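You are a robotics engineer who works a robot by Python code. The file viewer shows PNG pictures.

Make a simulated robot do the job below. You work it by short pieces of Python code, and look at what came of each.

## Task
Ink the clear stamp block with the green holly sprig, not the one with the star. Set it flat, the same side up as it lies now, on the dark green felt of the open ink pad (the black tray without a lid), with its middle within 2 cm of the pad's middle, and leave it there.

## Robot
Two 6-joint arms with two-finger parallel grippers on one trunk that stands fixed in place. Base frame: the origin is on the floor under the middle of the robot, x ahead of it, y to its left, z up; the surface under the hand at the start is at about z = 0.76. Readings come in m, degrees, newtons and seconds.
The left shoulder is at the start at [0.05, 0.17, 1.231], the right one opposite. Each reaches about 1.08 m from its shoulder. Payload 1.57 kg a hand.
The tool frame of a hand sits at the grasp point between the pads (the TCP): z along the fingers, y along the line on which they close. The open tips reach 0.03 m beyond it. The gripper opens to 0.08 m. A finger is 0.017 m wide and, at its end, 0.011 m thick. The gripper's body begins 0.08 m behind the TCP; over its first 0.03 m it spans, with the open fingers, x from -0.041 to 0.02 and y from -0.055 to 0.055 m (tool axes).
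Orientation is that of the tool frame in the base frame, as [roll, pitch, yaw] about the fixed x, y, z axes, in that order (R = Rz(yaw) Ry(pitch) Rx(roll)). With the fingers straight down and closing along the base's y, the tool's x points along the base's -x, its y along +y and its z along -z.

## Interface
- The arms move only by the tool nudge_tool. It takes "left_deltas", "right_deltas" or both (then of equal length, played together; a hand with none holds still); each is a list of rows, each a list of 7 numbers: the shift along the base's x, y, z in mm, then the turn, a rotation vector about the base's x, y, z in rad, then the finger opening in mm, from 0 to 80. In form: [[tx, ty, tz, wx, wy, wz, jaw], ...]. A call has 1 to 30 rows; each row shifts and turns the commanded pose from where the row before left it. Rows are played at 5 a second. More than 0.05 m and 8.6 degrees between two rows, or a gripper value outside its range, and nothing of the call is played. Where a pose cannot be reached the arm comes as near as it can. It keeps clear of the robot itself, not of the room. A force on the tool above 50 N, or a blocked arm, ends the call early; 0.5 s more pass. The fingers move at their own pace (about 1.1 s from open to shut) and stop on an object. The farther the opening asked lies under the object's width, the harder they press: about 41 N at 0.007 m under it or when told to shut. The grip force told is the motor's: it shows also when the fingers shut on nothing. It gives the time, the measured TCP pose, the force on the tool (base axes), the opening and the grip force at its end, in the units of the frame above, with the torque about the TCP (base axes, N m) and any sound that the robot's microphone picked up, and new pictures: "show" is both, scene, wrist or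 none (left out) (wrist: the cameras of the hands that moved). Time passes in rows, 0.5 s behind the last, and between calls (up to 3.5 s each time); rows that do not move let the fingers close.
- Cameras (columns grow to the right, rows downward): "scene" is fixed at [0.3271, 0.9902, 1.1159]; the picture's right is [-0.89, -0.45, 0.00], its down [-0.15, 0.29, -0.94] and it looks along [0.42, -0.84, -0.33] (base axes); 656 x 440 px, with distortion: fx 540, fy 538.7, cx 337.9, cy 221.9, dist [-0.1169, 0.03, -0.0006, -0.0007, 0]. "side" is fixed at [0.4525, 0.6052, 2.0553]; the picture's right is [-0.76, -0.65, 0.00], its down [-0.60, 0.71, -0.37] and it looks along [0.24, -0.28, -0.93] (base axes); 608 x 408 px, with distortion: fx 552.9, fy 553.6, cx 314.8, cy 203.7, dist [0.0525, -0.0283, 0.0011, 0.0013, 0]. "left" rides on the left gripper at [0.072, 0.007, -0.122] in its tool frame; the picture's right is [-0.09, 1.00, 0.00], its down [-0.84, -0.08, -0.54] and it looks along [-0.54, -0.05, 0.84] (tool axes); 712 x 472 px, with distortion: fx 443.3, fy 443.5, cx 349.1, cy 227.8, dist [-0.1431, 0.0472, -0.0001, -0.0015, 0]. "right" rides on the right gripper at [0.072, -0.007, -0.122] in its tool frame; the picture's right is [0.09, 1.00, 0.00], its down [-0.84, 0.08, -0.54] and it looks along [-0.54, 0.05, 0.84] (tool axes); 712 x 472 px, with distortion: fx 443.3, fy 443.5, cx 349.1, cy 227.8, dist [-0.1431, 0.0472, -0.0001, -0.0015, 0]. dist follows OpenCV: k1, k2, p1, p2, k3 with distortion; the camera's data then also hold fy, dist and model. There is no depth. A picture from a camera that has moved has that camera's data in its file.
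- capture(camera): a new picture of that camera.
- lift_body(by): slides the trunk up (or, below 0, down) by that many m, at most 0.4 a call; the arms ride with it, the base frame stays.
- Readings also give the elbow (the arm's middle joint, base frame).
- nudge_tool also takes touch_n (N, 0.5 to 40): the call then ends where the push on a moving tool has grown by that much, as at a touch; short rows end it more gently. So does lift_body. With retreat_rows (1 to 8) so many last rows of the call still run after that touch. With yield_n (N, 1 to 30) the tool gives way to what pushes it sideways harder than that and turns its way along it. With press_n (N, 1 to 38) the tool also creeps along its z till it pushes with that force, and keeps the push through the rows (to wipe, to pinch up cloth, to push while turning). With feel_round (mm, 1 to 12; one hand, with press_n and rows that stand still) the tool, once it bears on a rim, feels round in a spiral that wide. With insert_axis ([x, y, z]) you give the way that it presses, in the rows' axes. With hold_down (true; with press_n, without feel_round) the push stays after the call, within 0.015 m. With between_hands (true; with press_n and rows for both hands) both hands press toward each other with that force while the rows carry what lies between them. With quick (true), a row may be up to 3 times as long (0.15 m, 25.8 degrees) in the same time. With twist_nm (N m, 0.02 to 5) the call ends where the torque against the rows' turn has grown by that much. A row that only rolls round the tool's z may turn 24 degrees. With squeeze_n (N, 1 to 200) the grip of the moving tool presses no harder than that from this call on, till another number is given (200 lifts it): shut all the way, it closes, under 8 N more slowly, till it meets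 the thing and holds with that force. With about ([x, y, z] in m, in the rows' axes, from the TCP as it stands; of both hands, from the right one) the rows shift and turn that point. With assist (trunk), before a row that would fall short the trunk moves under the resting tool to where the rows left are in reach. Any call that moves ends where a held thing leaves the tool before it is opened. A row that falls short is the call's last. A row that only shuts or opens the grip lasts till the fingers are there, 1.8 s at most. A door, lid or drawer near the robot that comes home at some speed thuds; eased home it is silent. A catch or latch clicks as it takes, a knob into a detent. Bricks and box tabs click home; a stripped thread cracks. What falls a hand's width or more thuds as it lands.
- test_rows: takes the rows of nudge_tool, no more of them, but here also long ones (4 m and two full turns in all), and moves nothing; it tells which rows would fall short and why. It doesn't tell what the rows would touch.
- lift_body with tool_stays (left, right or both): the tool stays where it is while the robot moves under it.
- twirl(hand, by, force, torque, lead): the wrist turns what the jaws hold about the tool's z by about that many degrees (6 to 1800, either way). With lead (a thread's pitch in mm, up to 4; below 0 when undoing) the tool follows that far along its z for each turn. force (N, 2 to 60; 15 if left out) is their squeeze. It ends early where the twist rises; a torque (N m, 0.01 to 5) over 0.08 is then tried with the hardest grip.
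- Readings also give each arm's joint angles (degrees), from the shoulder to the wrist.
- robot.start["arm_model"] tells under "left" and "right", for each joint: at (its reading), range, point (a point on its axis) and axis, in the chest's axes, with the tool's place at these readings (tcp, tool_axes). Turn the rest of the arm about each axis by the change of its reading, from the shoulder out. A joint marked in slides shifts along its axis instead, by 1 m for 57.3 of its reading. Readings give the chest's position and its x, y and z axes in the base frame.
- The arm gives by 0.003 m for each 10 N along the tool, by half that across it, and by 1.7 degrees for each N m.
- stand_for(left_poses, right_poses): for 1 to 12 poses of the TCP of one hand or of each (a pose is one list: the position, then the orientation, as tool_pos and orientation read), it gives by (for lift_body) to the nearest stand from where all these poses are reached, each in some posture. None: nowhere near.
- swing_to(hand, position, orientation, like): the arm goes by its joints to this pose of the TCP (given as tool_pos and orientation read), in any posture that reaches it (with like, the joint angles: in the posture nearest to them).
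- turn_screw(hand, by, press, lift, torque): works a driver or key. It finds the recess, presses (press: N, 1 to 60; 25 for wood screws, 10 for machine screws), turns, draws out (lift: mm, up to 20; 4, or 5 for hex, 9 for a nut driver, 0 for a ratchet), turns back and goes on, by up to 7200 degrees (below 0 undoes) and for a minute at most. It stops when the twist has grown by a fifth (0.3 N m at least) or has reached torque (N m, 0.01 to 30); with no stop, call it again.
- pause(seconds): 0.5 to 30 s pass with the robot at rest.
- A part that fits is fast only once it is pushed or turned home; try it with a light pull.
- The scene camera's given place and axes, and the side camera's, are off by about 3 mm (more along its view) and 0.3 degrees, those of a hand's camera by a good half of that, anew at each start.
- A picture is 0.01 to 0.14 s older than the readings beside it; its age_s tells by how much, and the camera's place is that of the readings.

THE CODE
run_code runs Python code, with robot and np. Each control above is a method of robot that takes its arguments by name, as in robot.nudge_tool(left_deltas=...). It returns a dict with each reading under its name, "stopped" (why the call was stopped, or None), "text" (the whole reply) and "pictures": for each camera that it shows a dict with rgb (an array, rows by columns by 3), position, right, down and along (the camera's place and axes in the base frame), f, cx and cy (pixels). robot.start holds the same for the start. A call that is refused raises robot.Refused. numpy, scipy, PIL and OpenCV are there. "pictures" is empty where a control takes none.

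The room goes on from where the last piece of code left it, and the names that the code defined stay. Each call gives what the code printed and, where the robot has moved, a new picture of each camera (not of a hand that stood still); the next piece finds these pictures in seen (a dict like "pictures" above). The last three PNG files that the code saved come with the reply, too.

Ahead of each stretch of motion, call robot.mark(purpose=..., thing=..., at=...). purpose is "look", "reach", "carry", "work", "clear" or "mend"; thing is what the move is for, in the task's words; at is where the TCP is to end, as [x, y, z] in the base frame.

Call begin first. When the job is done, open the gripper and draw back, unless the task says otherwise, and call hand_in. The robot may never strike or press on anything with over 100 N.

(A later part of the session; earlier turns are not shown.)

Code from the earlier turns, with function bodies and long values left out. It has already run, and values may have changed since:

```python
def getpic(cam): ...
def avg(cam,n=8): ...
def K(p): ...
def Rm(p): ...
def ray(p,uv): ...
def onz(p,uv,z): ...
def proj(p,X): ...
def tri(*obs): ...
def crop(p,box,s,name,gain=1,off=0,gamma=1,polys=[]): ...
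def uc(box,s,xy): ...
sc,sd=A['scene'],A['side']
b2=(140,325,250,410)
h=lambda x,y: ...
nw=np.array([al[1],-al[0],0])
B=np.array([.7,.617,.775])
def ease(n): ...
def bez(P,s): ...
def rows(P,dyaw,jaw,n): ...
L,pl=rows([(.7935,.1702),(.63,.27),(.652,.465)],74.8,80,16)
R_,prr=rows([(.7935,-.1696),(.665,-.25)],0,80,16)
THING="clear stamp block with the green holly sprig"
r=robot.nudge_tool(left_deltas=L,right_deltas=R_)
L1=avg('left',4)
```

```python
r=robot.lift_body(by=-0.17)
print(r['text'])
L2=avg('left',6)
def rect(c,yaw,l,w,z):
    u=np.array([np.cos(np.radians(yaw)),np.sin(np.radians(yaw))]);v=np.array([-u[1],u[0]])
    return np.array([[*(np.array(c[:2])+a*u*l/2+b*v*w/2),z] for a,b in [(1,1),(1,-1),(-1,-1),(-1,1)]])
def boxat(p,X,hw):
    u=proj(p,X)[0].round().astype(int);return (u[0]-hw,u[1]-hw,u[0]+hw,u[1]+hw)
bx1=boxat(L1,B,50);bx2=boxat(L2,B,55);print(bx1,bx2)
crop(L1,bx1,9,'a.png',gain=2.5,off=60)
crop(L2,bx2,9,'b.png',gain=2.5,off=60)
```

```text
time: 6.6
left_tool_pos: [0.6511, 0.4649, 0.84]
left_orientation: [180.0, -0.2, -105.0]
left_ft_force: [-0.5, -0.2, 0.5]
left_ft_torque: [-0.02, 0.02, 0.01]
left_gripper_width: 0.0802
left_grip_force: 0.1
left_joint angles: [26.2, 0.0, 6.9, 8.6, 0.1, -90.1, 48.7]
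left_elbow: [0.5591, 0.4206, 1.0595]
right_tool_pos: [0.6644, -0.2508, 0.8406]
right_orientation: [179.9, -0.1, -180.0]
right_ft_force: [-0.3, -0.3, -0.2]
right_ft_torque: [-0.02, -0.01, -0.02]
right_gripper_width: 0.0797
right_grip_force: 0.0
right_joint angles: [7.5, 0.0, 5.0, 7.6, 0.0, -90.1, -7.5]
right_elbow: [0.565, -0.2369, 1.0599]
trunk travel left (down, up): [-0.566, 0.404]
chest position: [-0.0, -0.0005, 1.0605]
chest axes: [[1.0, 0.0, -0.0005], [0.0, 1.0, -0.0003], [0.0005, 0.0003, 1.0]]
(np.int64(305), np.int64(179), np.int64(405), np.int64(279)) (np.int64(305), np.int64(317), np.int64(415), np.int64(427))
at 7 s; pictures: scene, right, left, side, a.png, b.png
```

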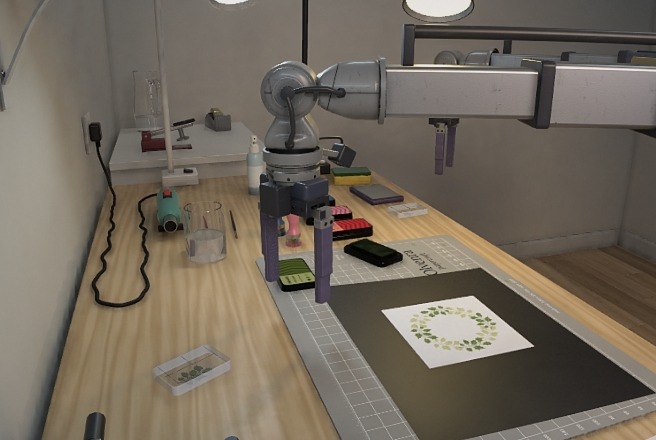

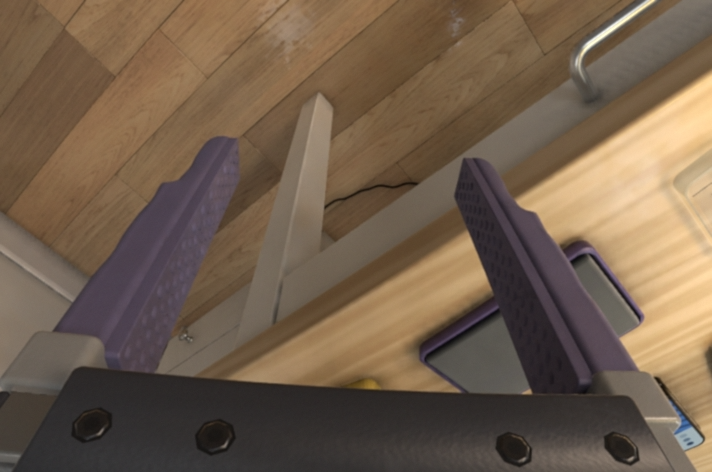

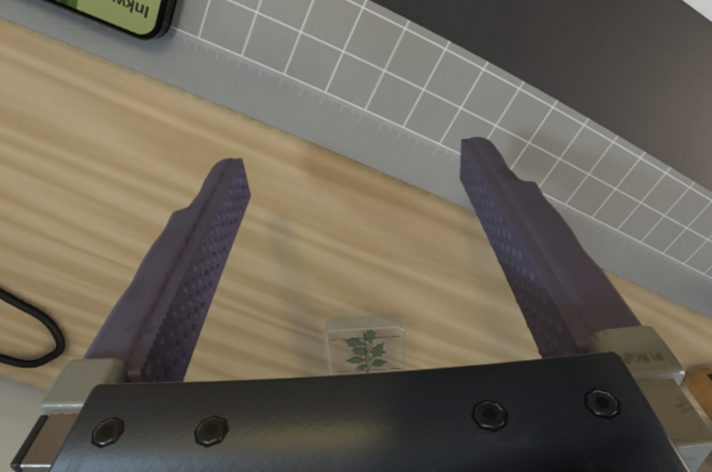

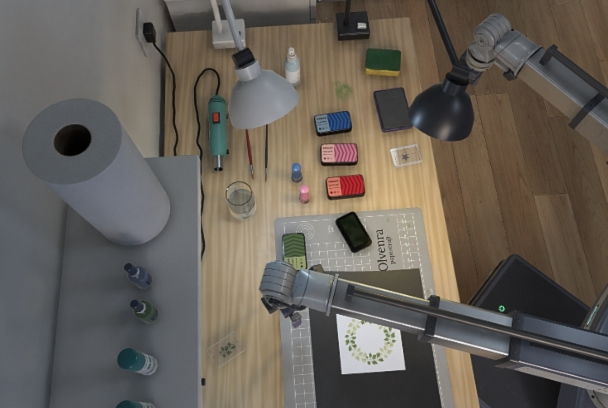

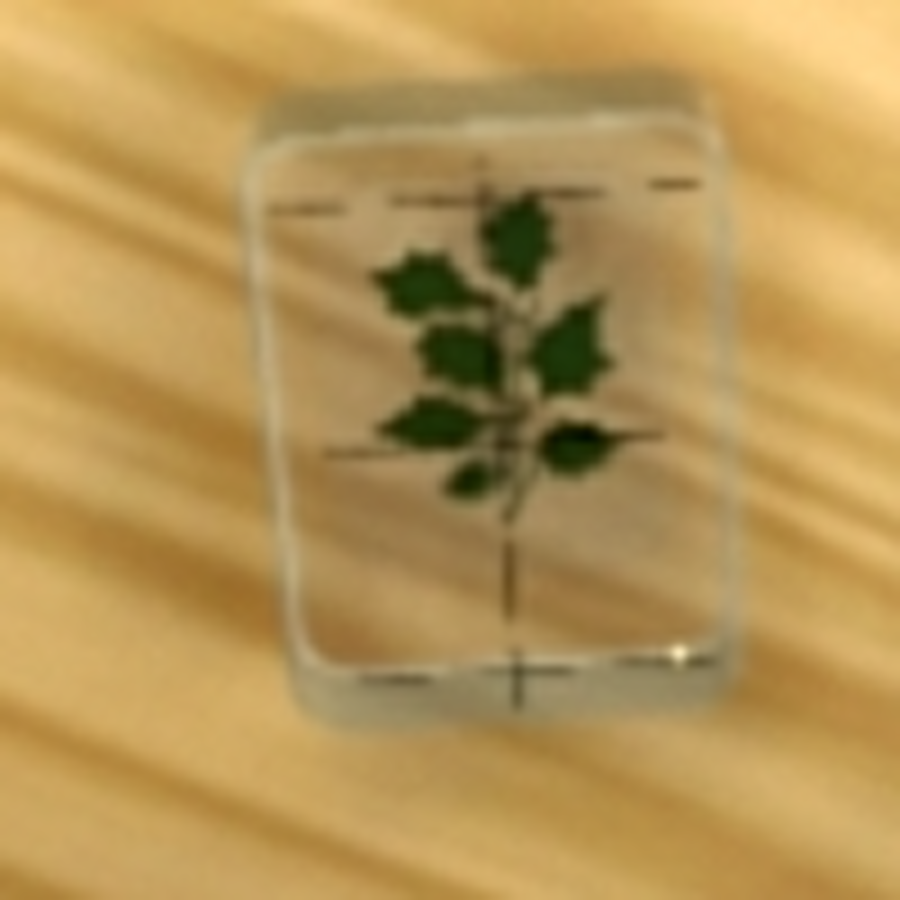

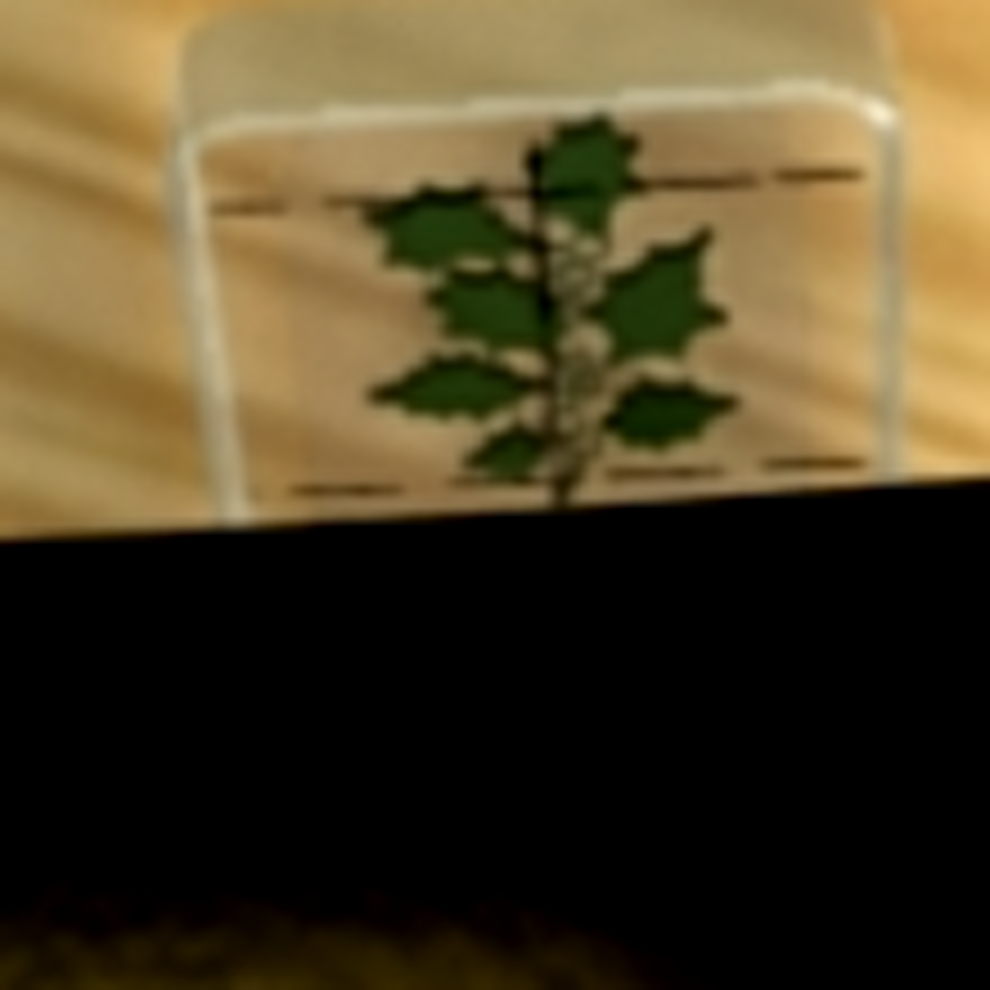

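```python
pts={'crossN':((484,199),(538,191),(588,300),(672,260)),
'crossM':((501,444),(558,479),None,(472,356)),
'crossF':((517,671),None,(263,522),(258,455)),
'leaf1':((424,286),(447,227),(477,342),(522,390)),
'leaf2':((458,354),(492,307),(441,397),(478,430)),
'leaf3':((434,423),(456,387),(388,402),(402,445)),
'leaf4':((468,480),(510,454),(357,453),(366,487))}
for k,(a,b,c,d) in pts.items():
    o1=(L1,uc(bx1,9,a));os_=(sc,uc(b2,9,d))
    z=.775 if 'cross' in k else .761
    print(k,'L1 on z',onz(*o1,z),'L1+sc',tri(o1,os_)[0],np.round(tri(o1,os_)[1],4),'sc',onz(*os_,z))
    if b: o2=(L2,uc(bx2,9,b));print('    L2 on z',onz(*o2,z),'L1+L2',tri(o1,o2)[0],'L2+sc',tri(o2,os_)[0])
C=np.array([onz(L1,uc(bx1,9,u),.775) for u in [(238,140),(730,112),(742,705),(295,735)]]);print(C,C.mean(0),np.linalg.norm(C-np.roll(C,1,0),axis=1))
for i,j in [(0,3),(1,2),(0,1),(3,2)]:
    d=C[j]-C[i];print(np.degrees(np.arctan2(d[1],d[0])))
```

```text
crossN L1 on z [0.6861 0.5888 0.775 ] L1+sc [0.6854 0.5877 0.7765] [0.0005 0.0005] sc [0.6865 0.5859 0.775 ]
    L2 on z [0.6868 0.5876 0.775 ] L1+L2 [0.6869 0.5896 0.7731] L2+sc [0.6862 0.5866 0.7757]
crossM L1 on z [0.6944 0.6174 0.775 ] L1+sc [0.6937 0.6161 0.7765] [0.0005 0.0005] sc [0.6947 0.6144 0.775 ]
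    L2 on z [0.6952 0.6162 0.775 ] L1+L2 [0.6953 0.6182 0.7734] L2+sc [0.6946 0.615  0.7757]
crossF L1 on z [0.7027 0.646  0.775 ] L1+sc [0.702  0.6445 0.7768] [0.0004 0.0004] sc [0.7035 0.6427 0.775 ]
leaf1 L1 on z [0.6982 0.604  0.761 ] L1+sc [0.6979 0.6033 0.7623] [0. 0.] sc [0.6992 0.6019 0.761 ]
    L2 on z [0.6988 0.6029 0.761 ] L1+L2 [0.6989 0.6048 0.7593] L2+sc [0.6986 0.6024 0.7615]
leaf2 L1 on z [0.6976 0.6134 0.761 ] L1+sc [0.6973 0.6126 0.7622] [0.0002 0.0002] sc [0.6984 0.6113 0.761 ]
    L2 on z [0.6986 0.6122 0.761 ] L1+L2 [0.6985 0.6141 0.7594] L2+sc [0.6982 0.6116 0.7614]
leaf3 L1 on z [0.7031 0.6208 0.761 ] L1+sc [0.7029 0.6199 0.7626] [0.0001 0.0001] sc [0.7046 0.6182 0.761 ]
    L2 on z [0.7041 0.6196 0.761 ] L1+L2 [0.7041 0.6214 0.7595] L2+sc [0.7039 0.6189 0.7616]
leaf4 L1 on z [0.7022 0.6291 0.761 ] L1+sc [0.7017 0.6283 0.7621] [0.0003 0.0003] sc [0.7025 0.6271 0.761 ]
    L2 on z [0.7029 0.6283 0.761 ] L1+L2 [0.7028 0.6295 0.7601] L2+sc [0.7024 0.6275 0.7615]
[[0.7071 0.5737 0.775 ]
 [0.6594 0.588  0.775 ]
 [0.6808 0.6591 0.775 ]
 [0.7288 0.6456 0.775 ]] [0.6941 0.6166 0.775 ] [0.0751 0.0498 0.0743 0.0498]
73.24106843588505
73.22517331205282
163.36388548806923
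164.3432676857765
at 7 s; pictures: none, as the robot has not moved
```

```python
G=np.array([.6948,.6163])
robot.mark(purpose="reach",thing=THING,at=[.695,.616,.794])
cur=np.array(r['left_tool_pos'][:2])
Lr,_=rows([cur,G],-1.2,72,8)
r=robot.nudge_tool(left_deltas=Lr)
print(r['text'])
L3=avg('left',6)
bx3=boxat(L3,[*G,.775],120);bx3=(bx3[0],max(0,bx3[1]),bx3[2],bx3[3]);print(bx3)
crop(L3,bx3,4,'a.png',gain=2.2,off=40,polys=[rect(G,73.8,.075,.05,.775)])
```

```text
time: 8.6
left_tool_pos: [0.6957, 0.6164, 0.8402]
left_orientation: [-179.8, -0.2, -106.0]
left_ft_force: [0.4, 0.1, -0.4]
left_ft_torque: [-0.01, -0.02, 0.0]
left_gripper_width: 0.0718
left_grip_force: 0.2
left_joint angles: [34.8, 0.0, 10.2, 11.8, 0.2, -89.9, 39.1]
left_elbow: [0.6141, 0.5604, 1.0613]
right_tool_pos: [0.664, -0.2509, 0.8405]
right_orientation: [179.9, -0.1, -180.0]
right_ft_force: [0.2, 0.0, -0.2]
right_ft_torque: [-0.01, -0.02, -0.03]
right_gripper_width: 0.0797
right_grip_force: 0.0
right_joint angles: [7.5, 0.0, 5.0, 7.5, 0.0, -90.1, -7.5]
right_elbow: [0.565, -0.2369, 1.0599]
left joints allow a turn about the tool's z of: [210.0, -130.0]
trunk travel left (down, up): [-0.566, 0.404]
chest position: [0.0001, -0.0003, 1.0604]
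chest axes: [[1.0, 0.0, -0.0006], [0.0, 1.0, -0.0005], [0.0006, 0.0005, 1.0]]
(np.int64(230), np.int64(16), np.int64(470), np.int64(256))
at 9 s; pictures: scene, left, side, a.png
```

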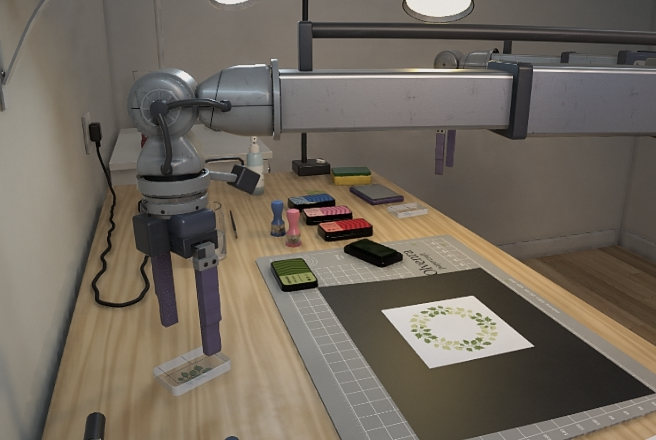

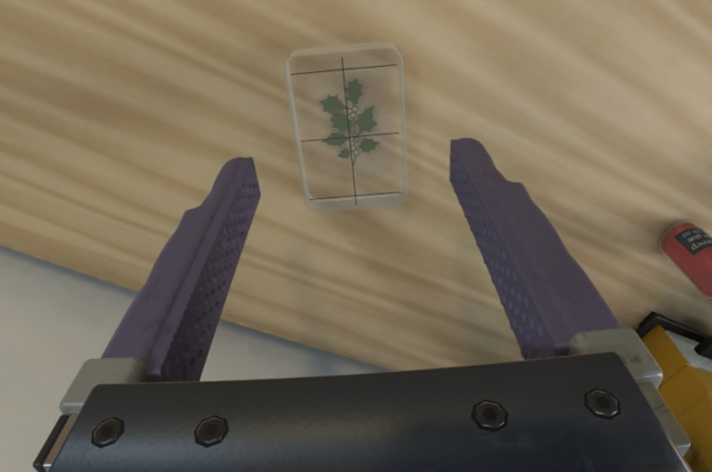

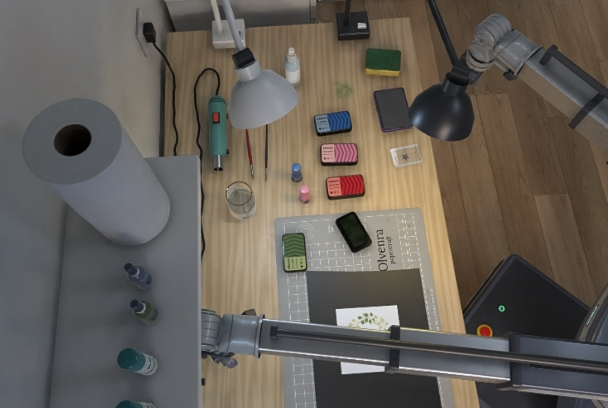

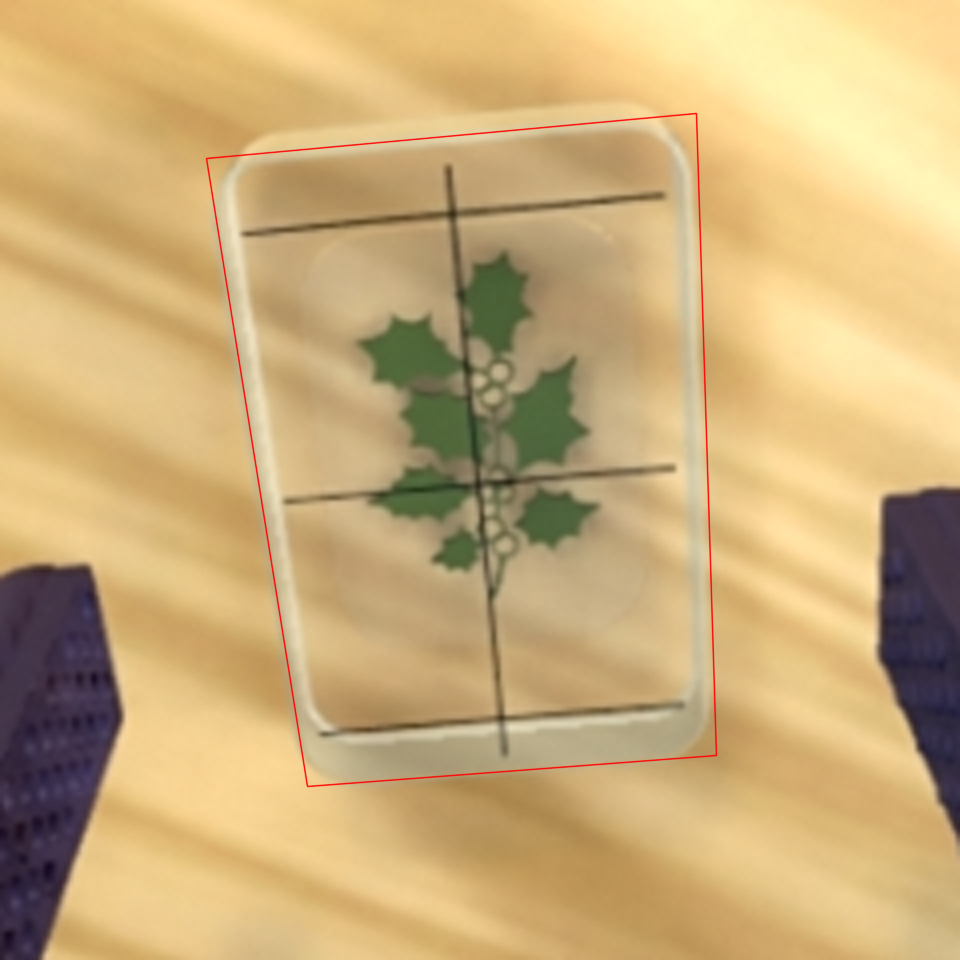

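```python
for k,u in [('crossN',(452,213)),('crossM',(479,484)),('crossF',(501,718)),('leaf1',(408,353)),('leaf3',(420,492)),('leaf4',(457,551))]:
    a,b,c,d=pts[k];o3=(L3,uc(bx3,4,u))
    print(k,'L1+L3',tri((L1,uc(bx1,9,a)),o3)[0],'L2+L3',tri((L2,uc(bx2,9,b)),o3)[0] if b else None,'sc+L3',tri((sc,uc(b2,9,d)),o3)[0])
s3=avg('scene',4)
crop(s3,(140,300,250,410),9,'a.png',gain=2,off=20,polys=[rect(np.array(r['left_tool_pos'][:2])+s*.0414*np.array([np.cos(np.radians(164)),np.sin(np.radians(164))]),74,.017,.011,r['left_tool_pos'][2]-.03) for s in (1,-1)]+[rect(G,73.8,.074,.049,.76)])
```

```text
crossN L1+L3 [0.6863 0.5875 0.7772] L2+L3 [0.687  0.5879 0.7746] sc+L3 [0.6864 0.5872 0.7759]
crossM L1+L3 [0.6945 0.6159 0.7773] L2+L3 [0.6955 0.6168 0.7744] sc+L3 [0.6945 0.6157 0.776 ]
crossF L1+L3 [0.7024 0.6431 0.7791] L2+L3 None sc+L3 [0.7029 0.644  0.7763]
leaf1 L1+L3 [0.6985 0.6035 0.7618] L2+L3 [0.6992 0.604  0.7599] sc+L3 [0.6986 0.6031 0.762 ]
leaf3 L1+L3 [0.7032 0.619  0.7639] L2+L3 [0.7044 0.6202 0.7605] sc+L3 [0.7039 0.6194 0.762 ]
leaf4 L1+L3 [0.7023 0.6282 0.7624] L2+L3 [0.7031 0.6289 0.7605] sc+L3 [0.7024 0.628  0.7618]
at 9 s; pictures: a.png
```

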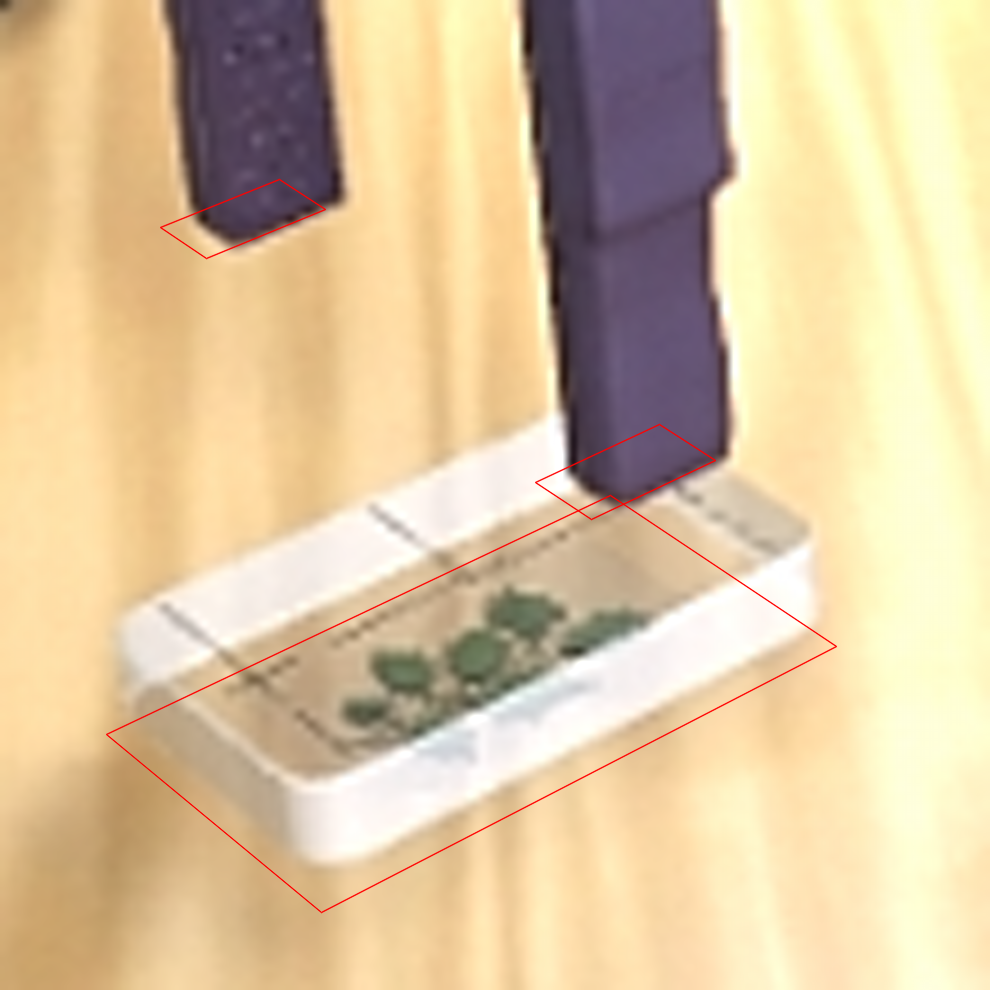

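```python
robot.mark(purpose="reach",thing=THING,at=[.695,.616,.7945])
r=robot.lift_body(by=-0.0457,touch_n=5)
print(r['stopped'],r['left_tool_pos'],r['left_ft_force'])
if not r['stopped'] and r['left_tool_pos'][2]<.797:
    r=robot.nudge_tool(left_deltas=[[0,0,0,0,0,0,0]],squeeze_n=20)
print(r['text'])
```

```text
None [0.6951, 0.6166, 0.7935] [-0.1, 0.1, 0.1]
time: 15.1
left_tool_pos: [0.6964, 0.6161, 0.7936]
left_orientation: [179.9, 0.0, -106.5]
left_ft_force: [0.0, -0.5, -0.1]
left_mean force: [-0.13, 0.25, -0.08]
left_ft_torque: [-0.02, -0.01, 0.01]
left_gripper_width: 0.0004
left_grip_force: 0.1
left_joint angles: [34.6, 0.0, 10.2, 11.8, -0.1, -90.0, 38.8]
left_elbow: [0.6115, 0.5573, 1.0155]
right_tool_pos: [0.6644, -0.2513, 0.794]
right_orientation: [179.9, -0.1, -180.0]
right_ft_force: [0.6, 0.3, 0.2]
right_mean force: [-0.03, 0.17, 0.16]
right_ft_torque: [0.0, 0.01, 0.01]
right_gripper_width: 0.0797
right_grip_force: 0.0
right_joint angles: [7.5, 0.0, 5.0, 7.5, 0.0, -90.1, -7.5]
right_elbow: [0.564, -0.2395, 1.0143]
left joints allow a turn about the tool's z of: [210.0, -130.0]
trunk travel left (down, up): [-0.52, 0.45]
chest position: [-0.0, 0.0013, 1.0148]
chest axes: [[1.0, 0.0, -0.0007], [0.0, 1.0, -0.0005], [0.0007, 0.0005, 1.0]]
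at 15 s; pictures: scene, right, left, side
```

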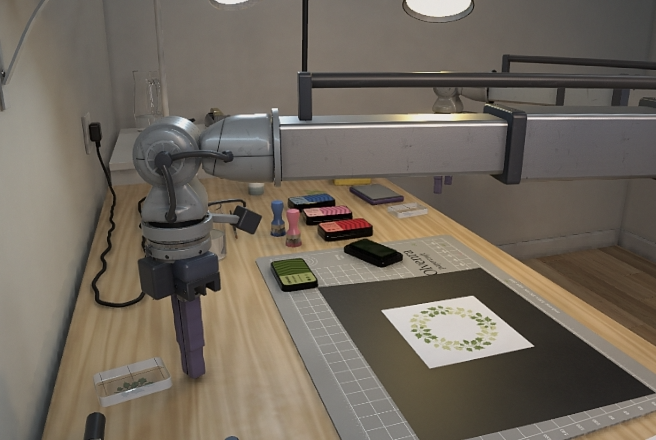

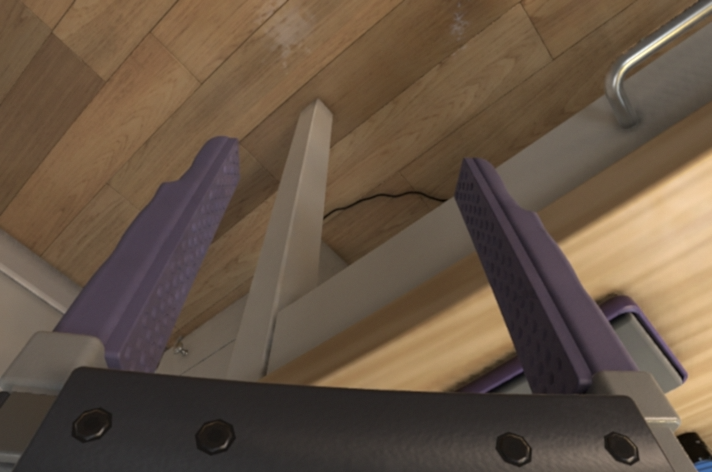

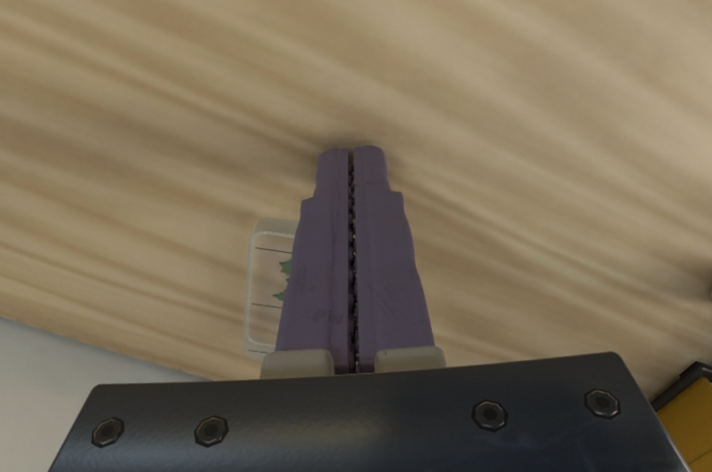

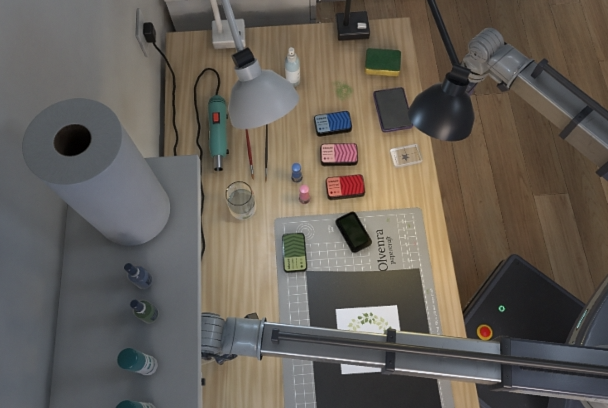

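```python
s4=avg('scene',8);L4=avg('left',6)
b4=(80,330,220,420)
crop(s4,b4,8,'a.png',gain=1.8,off=30)
bl4=(220,130,460,380)
crop(L4,bl4,4,'b.png',gain=2,off=30)
crop(L3,(100,120,620,390),2,'c.png',gain=2,off=10)
```

```text
at 15 s; pictures: a.png, b.png, c.png
```

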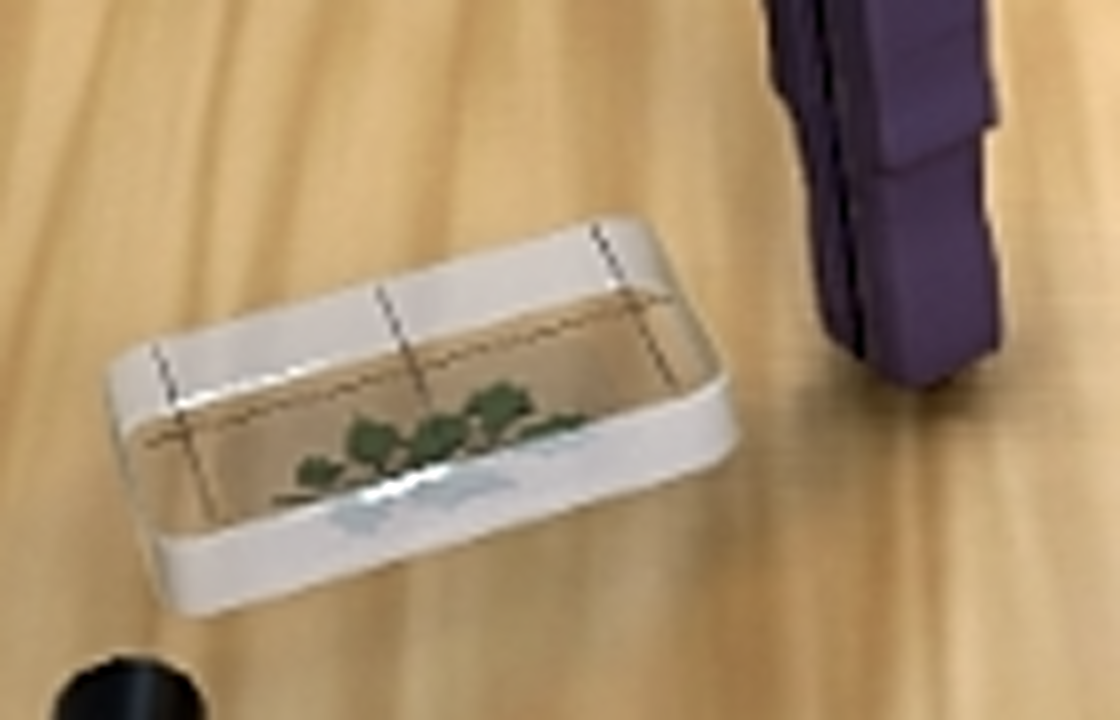

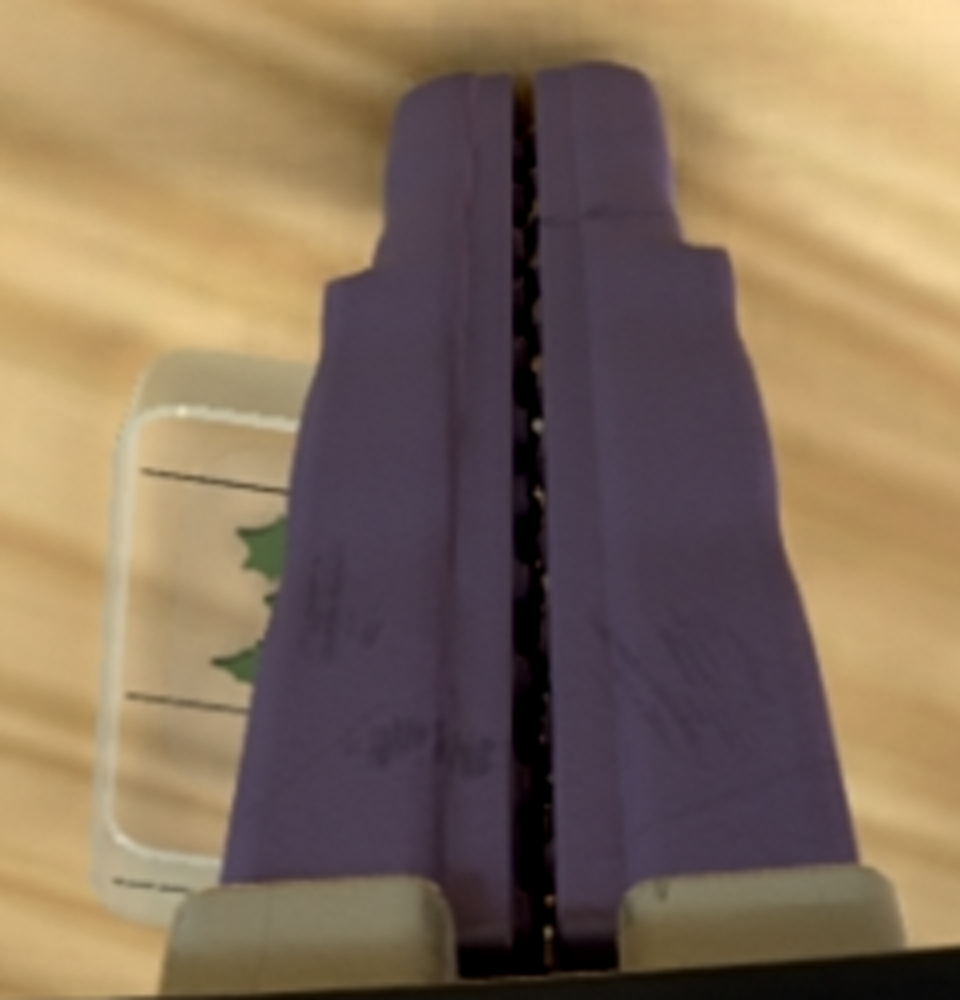

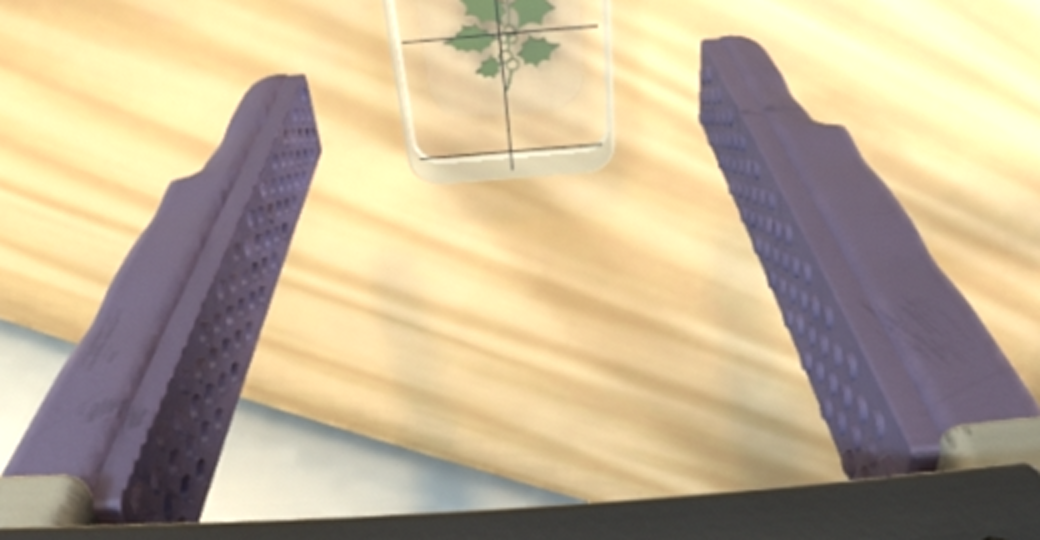

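```python
zt=.7757
Q=np.array([onz(s4,uc(b4,8,u),zt) for u in [(634,303),(413,366),(184,433)]]);print(Q,np.linalg.norm(Q[2]-Q[0]))
d=Q[2]-Q[0];yaw2=np.degrees(np.arctan2(d[1],d[0]));G2=Q.mean(0)[:2]+[.0003,.0008];print(G2,yaw2,G2@nw[:2])
for a,b in [((141,470),(593,224)),((126,695),(380,285)),((113,881),(155,345))]:
    print(tri((L4,uc(bl4,4,a)),(s4,uc(b4,8,b))),onz(L4,uc(bl4,4,a),zt))
print('glue bottle',onz(L3,(675,235),.76),'yellow thing',onz(L3,(640,328),.76),onz(L1,(492,355),.76))
cur=np.array(r['left_tool_pos'][:2]);y0=73.7
u=np.array([np.cos(np.radians(yaw2)),np.sin(np.radians(yaw2))]);v=np.array([-u[1],u[0]])
print('tcp in block frame',(cur-G2)@u,(cur-G2)@v)
def clear(p,yaw,jaw):
    out=[]
    for s in(1,-1):
        c=p+s*(jaw/2+.0055)*np.array([-np.sin(np.radians(yaw)),np.cos(np.radians(yaw))])
        q=rect(c,yaw,.017,.011,0)[:,:2]
        q=np.vstack([q*(1-t)+np.roll(q,1,0)*t for t in np.linspace(0,1,6)])-G2
        a=np.abs(q@u)-.0375;b=np.abs(q@v)-.025
        out.append((np.hypot(np.maximum(a,0),np.maximum(b,0))+np.minimum(np.maximum(a,b),0)).min())
    return np.round(np.array(out)*1000,1)
for t in np.linspace(0,1,6): print('open',t,clear(cur,y0,.08*t),clear(cur,y0+(yaw2-y0)*t,.08*t))
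for t in np.linspace(0,1,9): print('slide',t,clear(cur+(G2-cur)*t,yaw2,.08))
```

```text
[[0.7219 0.6376 0.7757]
 [0.7376 0.663  0.7757]
 [0.753  0.6887 0.7757]] 0.05984758655353661
[0.7378 0.6639] 58.697150450574526 0.9914803361294489
(array([0.7387, 0.6279, 0.7777]), [np.float64(0.0001696866506312847), np.float64(0.00016968665063132223)]) [0.7399 0.6292 0.7757]
(array([0.7543, 0.653 , 0.7774]), [np.float64(0.0002644536718822713), np.float64(0.0002644536718825295)]) [0.7557 0.6545 0.7757]
(array([0.7703, 0.6782, 0.7773]), [np.float64(7.79545839298697e-05), np.float64(7.795458392980722e-05)]) [0.7716 0.6798 0.7757]
glue bottle [0.5395 0.7445 0.76  ] yellow thing [0.5607 0.8182 0.76  ] [0.6047 0.8639 0.76  ]
tcp in block frame -0.06234553344281319 0.010542850085111745
open 0.0 [16.6 13.8] [16.6 13.8]
open 0.2 [18.7 11.7] [18.2 12.6]
open 0.4 [21.   9.6] [19.1 12.2]
open 0.6000000000000001 [25.3  7.6] [21.5 12.7]
open 0.8 [31.1  6.3] [25.4 14.5]
open 1.0 [37.7  6.3] [30.3 16.9]
slide 0.0 [30.3 16.9]
slide 0.125 [25.7 10.3]
slide 0.25 [22.9  7.1]
slide 0.375 [21.6  8.4]
slide 0.5 [20.3  9.7]
slide 0.625 [19. 11.]
slide 0.75 [17.6 12.4]
slide 0.875 [16.3 13.7]
slide 1.0 [15. 15.]
at 15 s; pictures: none, as the robot has not moved
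```

```python
G2=np.array([.7375,.6637])
robot.mark(purpose="mend",thing=THING,at=[.7375,.6637,.794])
c0=np.array([.6955,.6163])
mid=G2-.059*u
Ra,_=rows([c0,mid],yaw2-73.7,80,7)
Rb,_=rows([mid,G2],0,80,6)
print(robot.test_rows(left_deltas=Ra+Rb)['text'])
r=robot.nudge_tool(left_deltas=Ra+Rb)
print(r['text'])
L5=avg('left',4);s5=avg('scene',4)
crop(L5,(200,20,510,280),3,'a.png',gain=2,off=30,polys=[rect(G2,yaw2,.075,.05,.7757)])
crop(s5,b4,8,'b.png',gain=1.8,off=30)
```

```text
every row is in reach
time: 18.2
left_tool_pos: [0.7374, 0.6638, 0.7941]
left_orientation: [179.9, -0.1, -121.5]
left_ft_force: [0.2, -0.2, -0.8]
left_ft_torque: [0.01, 0.0, -0.03]
left_gripper_width: 0.08
left_grip_force: 0.1
left_joint angles: [35.7, 0.0, 12.0, 13.5, -0.1, -90.0, 22.8]
left_elbow: [0.6558, 0.6074, 1.0149]
right_tool_pos: [0.6644, -0.2512, 0.794]
right_orientation: [179.9, -0.1, -180.0]
right_ft_force: [-0.7, -0.1, 0.2]
right_ft_torque: [-0.03, -0.01, 0.0]
right_gripper_width: 0.0797
right_grip_force: 0.1
right_joint angles: [7.5, 0.0, 5.0, 7.5, 0.0, -90.1, -7.5]
right_elbow: [0.564, -0.2395, 1.0143]
left joints allow a turn about the tool's z of: [190.0, -150.0]
trunk travel left (down, up): [-0.52, 0.45]
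chest position: [-0.0, 0.0014, 1.0148]
chest axes: [[1.0, 0.0, -0.0007], [0.0, 1.0, -0.0006], [0.0007, 0.0006, 1.0]]
at 18 s; pictures: scene, left, side, a.png, b.png
```

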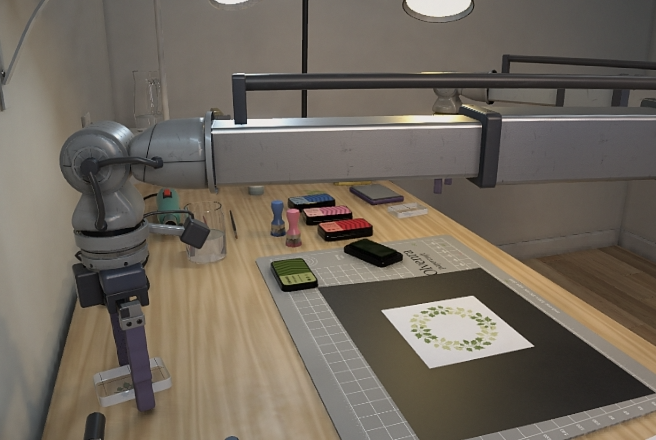

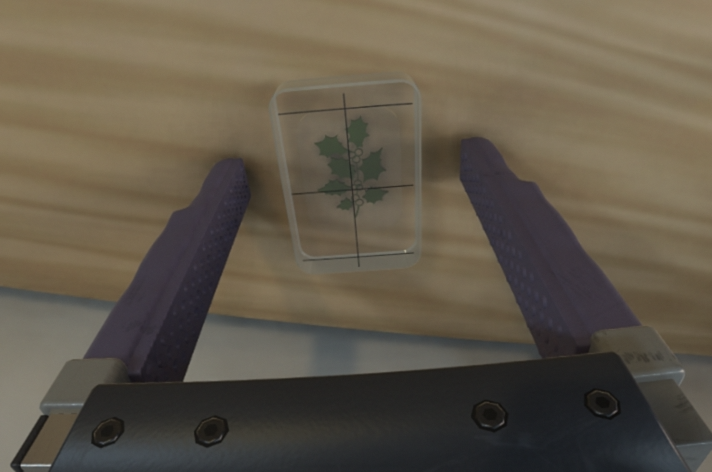

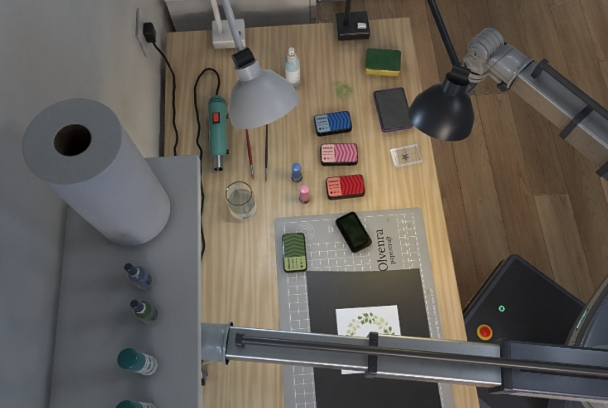

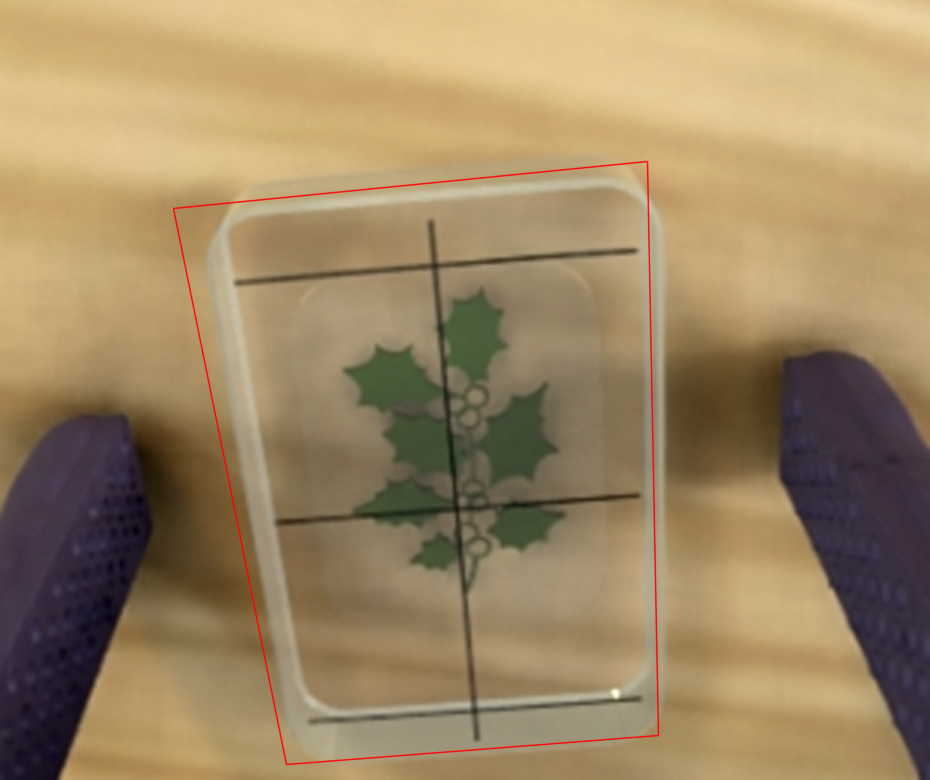

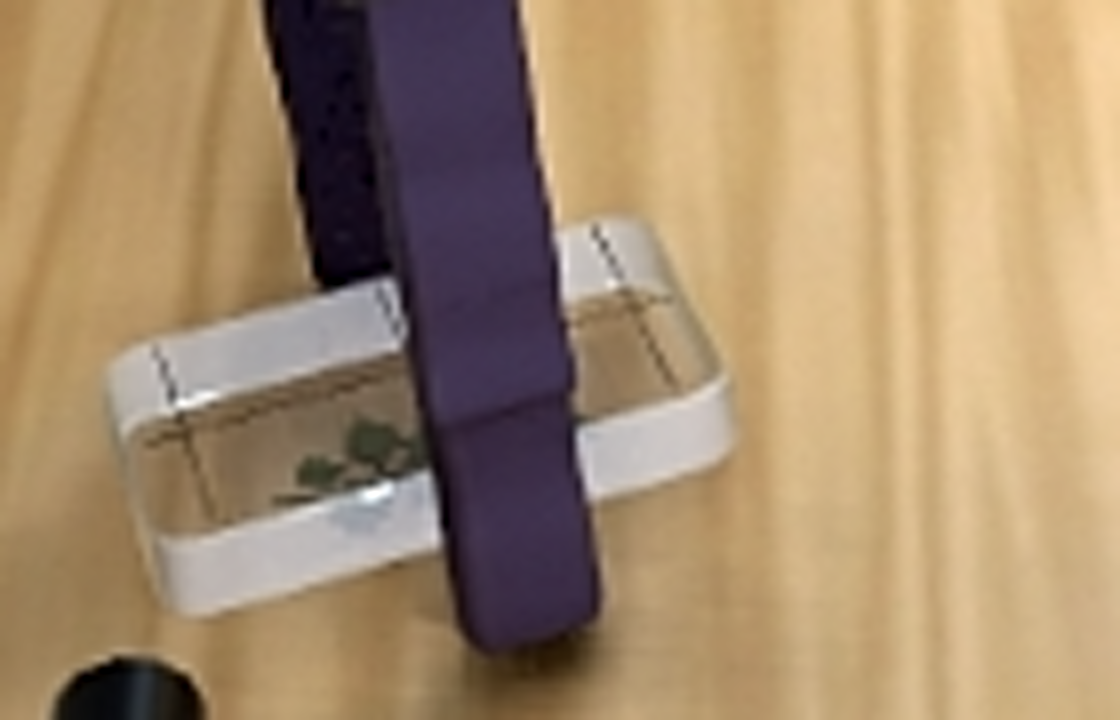

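```python
robot.mark(purpose="reach",thing=THING,at=[.7375,.6637,.794])
r=robot.nudge_tool(left_deltas=[[0,0,0,0,0,0,40]],squeeze_n=15)
print(r['text'])
L6=avg('left',4);s6=avg('scene',4)
crop(L6,(200,20,510,280),3,'a.png',gain=2,off=30)
crop(s6,b4,8,'b.png',gain=1.8,off=30)
```

```text
time: 21.5
left_tool_pos: [0.7376, 0.664, 0.7941]
left_orientation: [179.9, -0.2, -121.5]
left_ft_force: [1.2, -0.3, -0.9]
left_mean force: [-0.14, -0.06, 0.18]
left_ft_torque: [-0.03, 0.0, 0.02]
left_gripper_width: 0.0495
left_grip_force: 12.0
left_joint angles: [35.7, 0.0, 12.0, 13.5, 0.0, -90.1, 22.8]
left_elbow: [0.6545, 0.6082, 1.0119]
right_tool_pos: [0.6644, -0.2512, 0.7939]
right_orientation: [179.9, -0.1, -180.0]
right_ft_force: [0.0, -0.3, -0.1]
right_mean force: [-0.08, 0.0, 0.01]
right_ft_torque: [0.01, 0.0, 0.03]
right_gripper_width: 0.0797
right_grip_force: 0.0
right_joint angles: [7.5, 0.0, 5.0, 7.5, 0.0, -90.1, -7.5]
right_elbow: [0.564, -0.2395, 1.0143]
left joints allow a turn about the tool's z of: [190.0, -150.0]
trunk travel left (down, up): [-0.52, 0.45]
chest position: [-0.0, 0.0013, 1.0148]
chest axes: [[1.0, 0.0, -0.0007], [0.0, 1.0, -0.0005], [0.0007, 0.0005, 1.0]]
at 21 s; pictures: scene, left, side, a.png, b.png
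```

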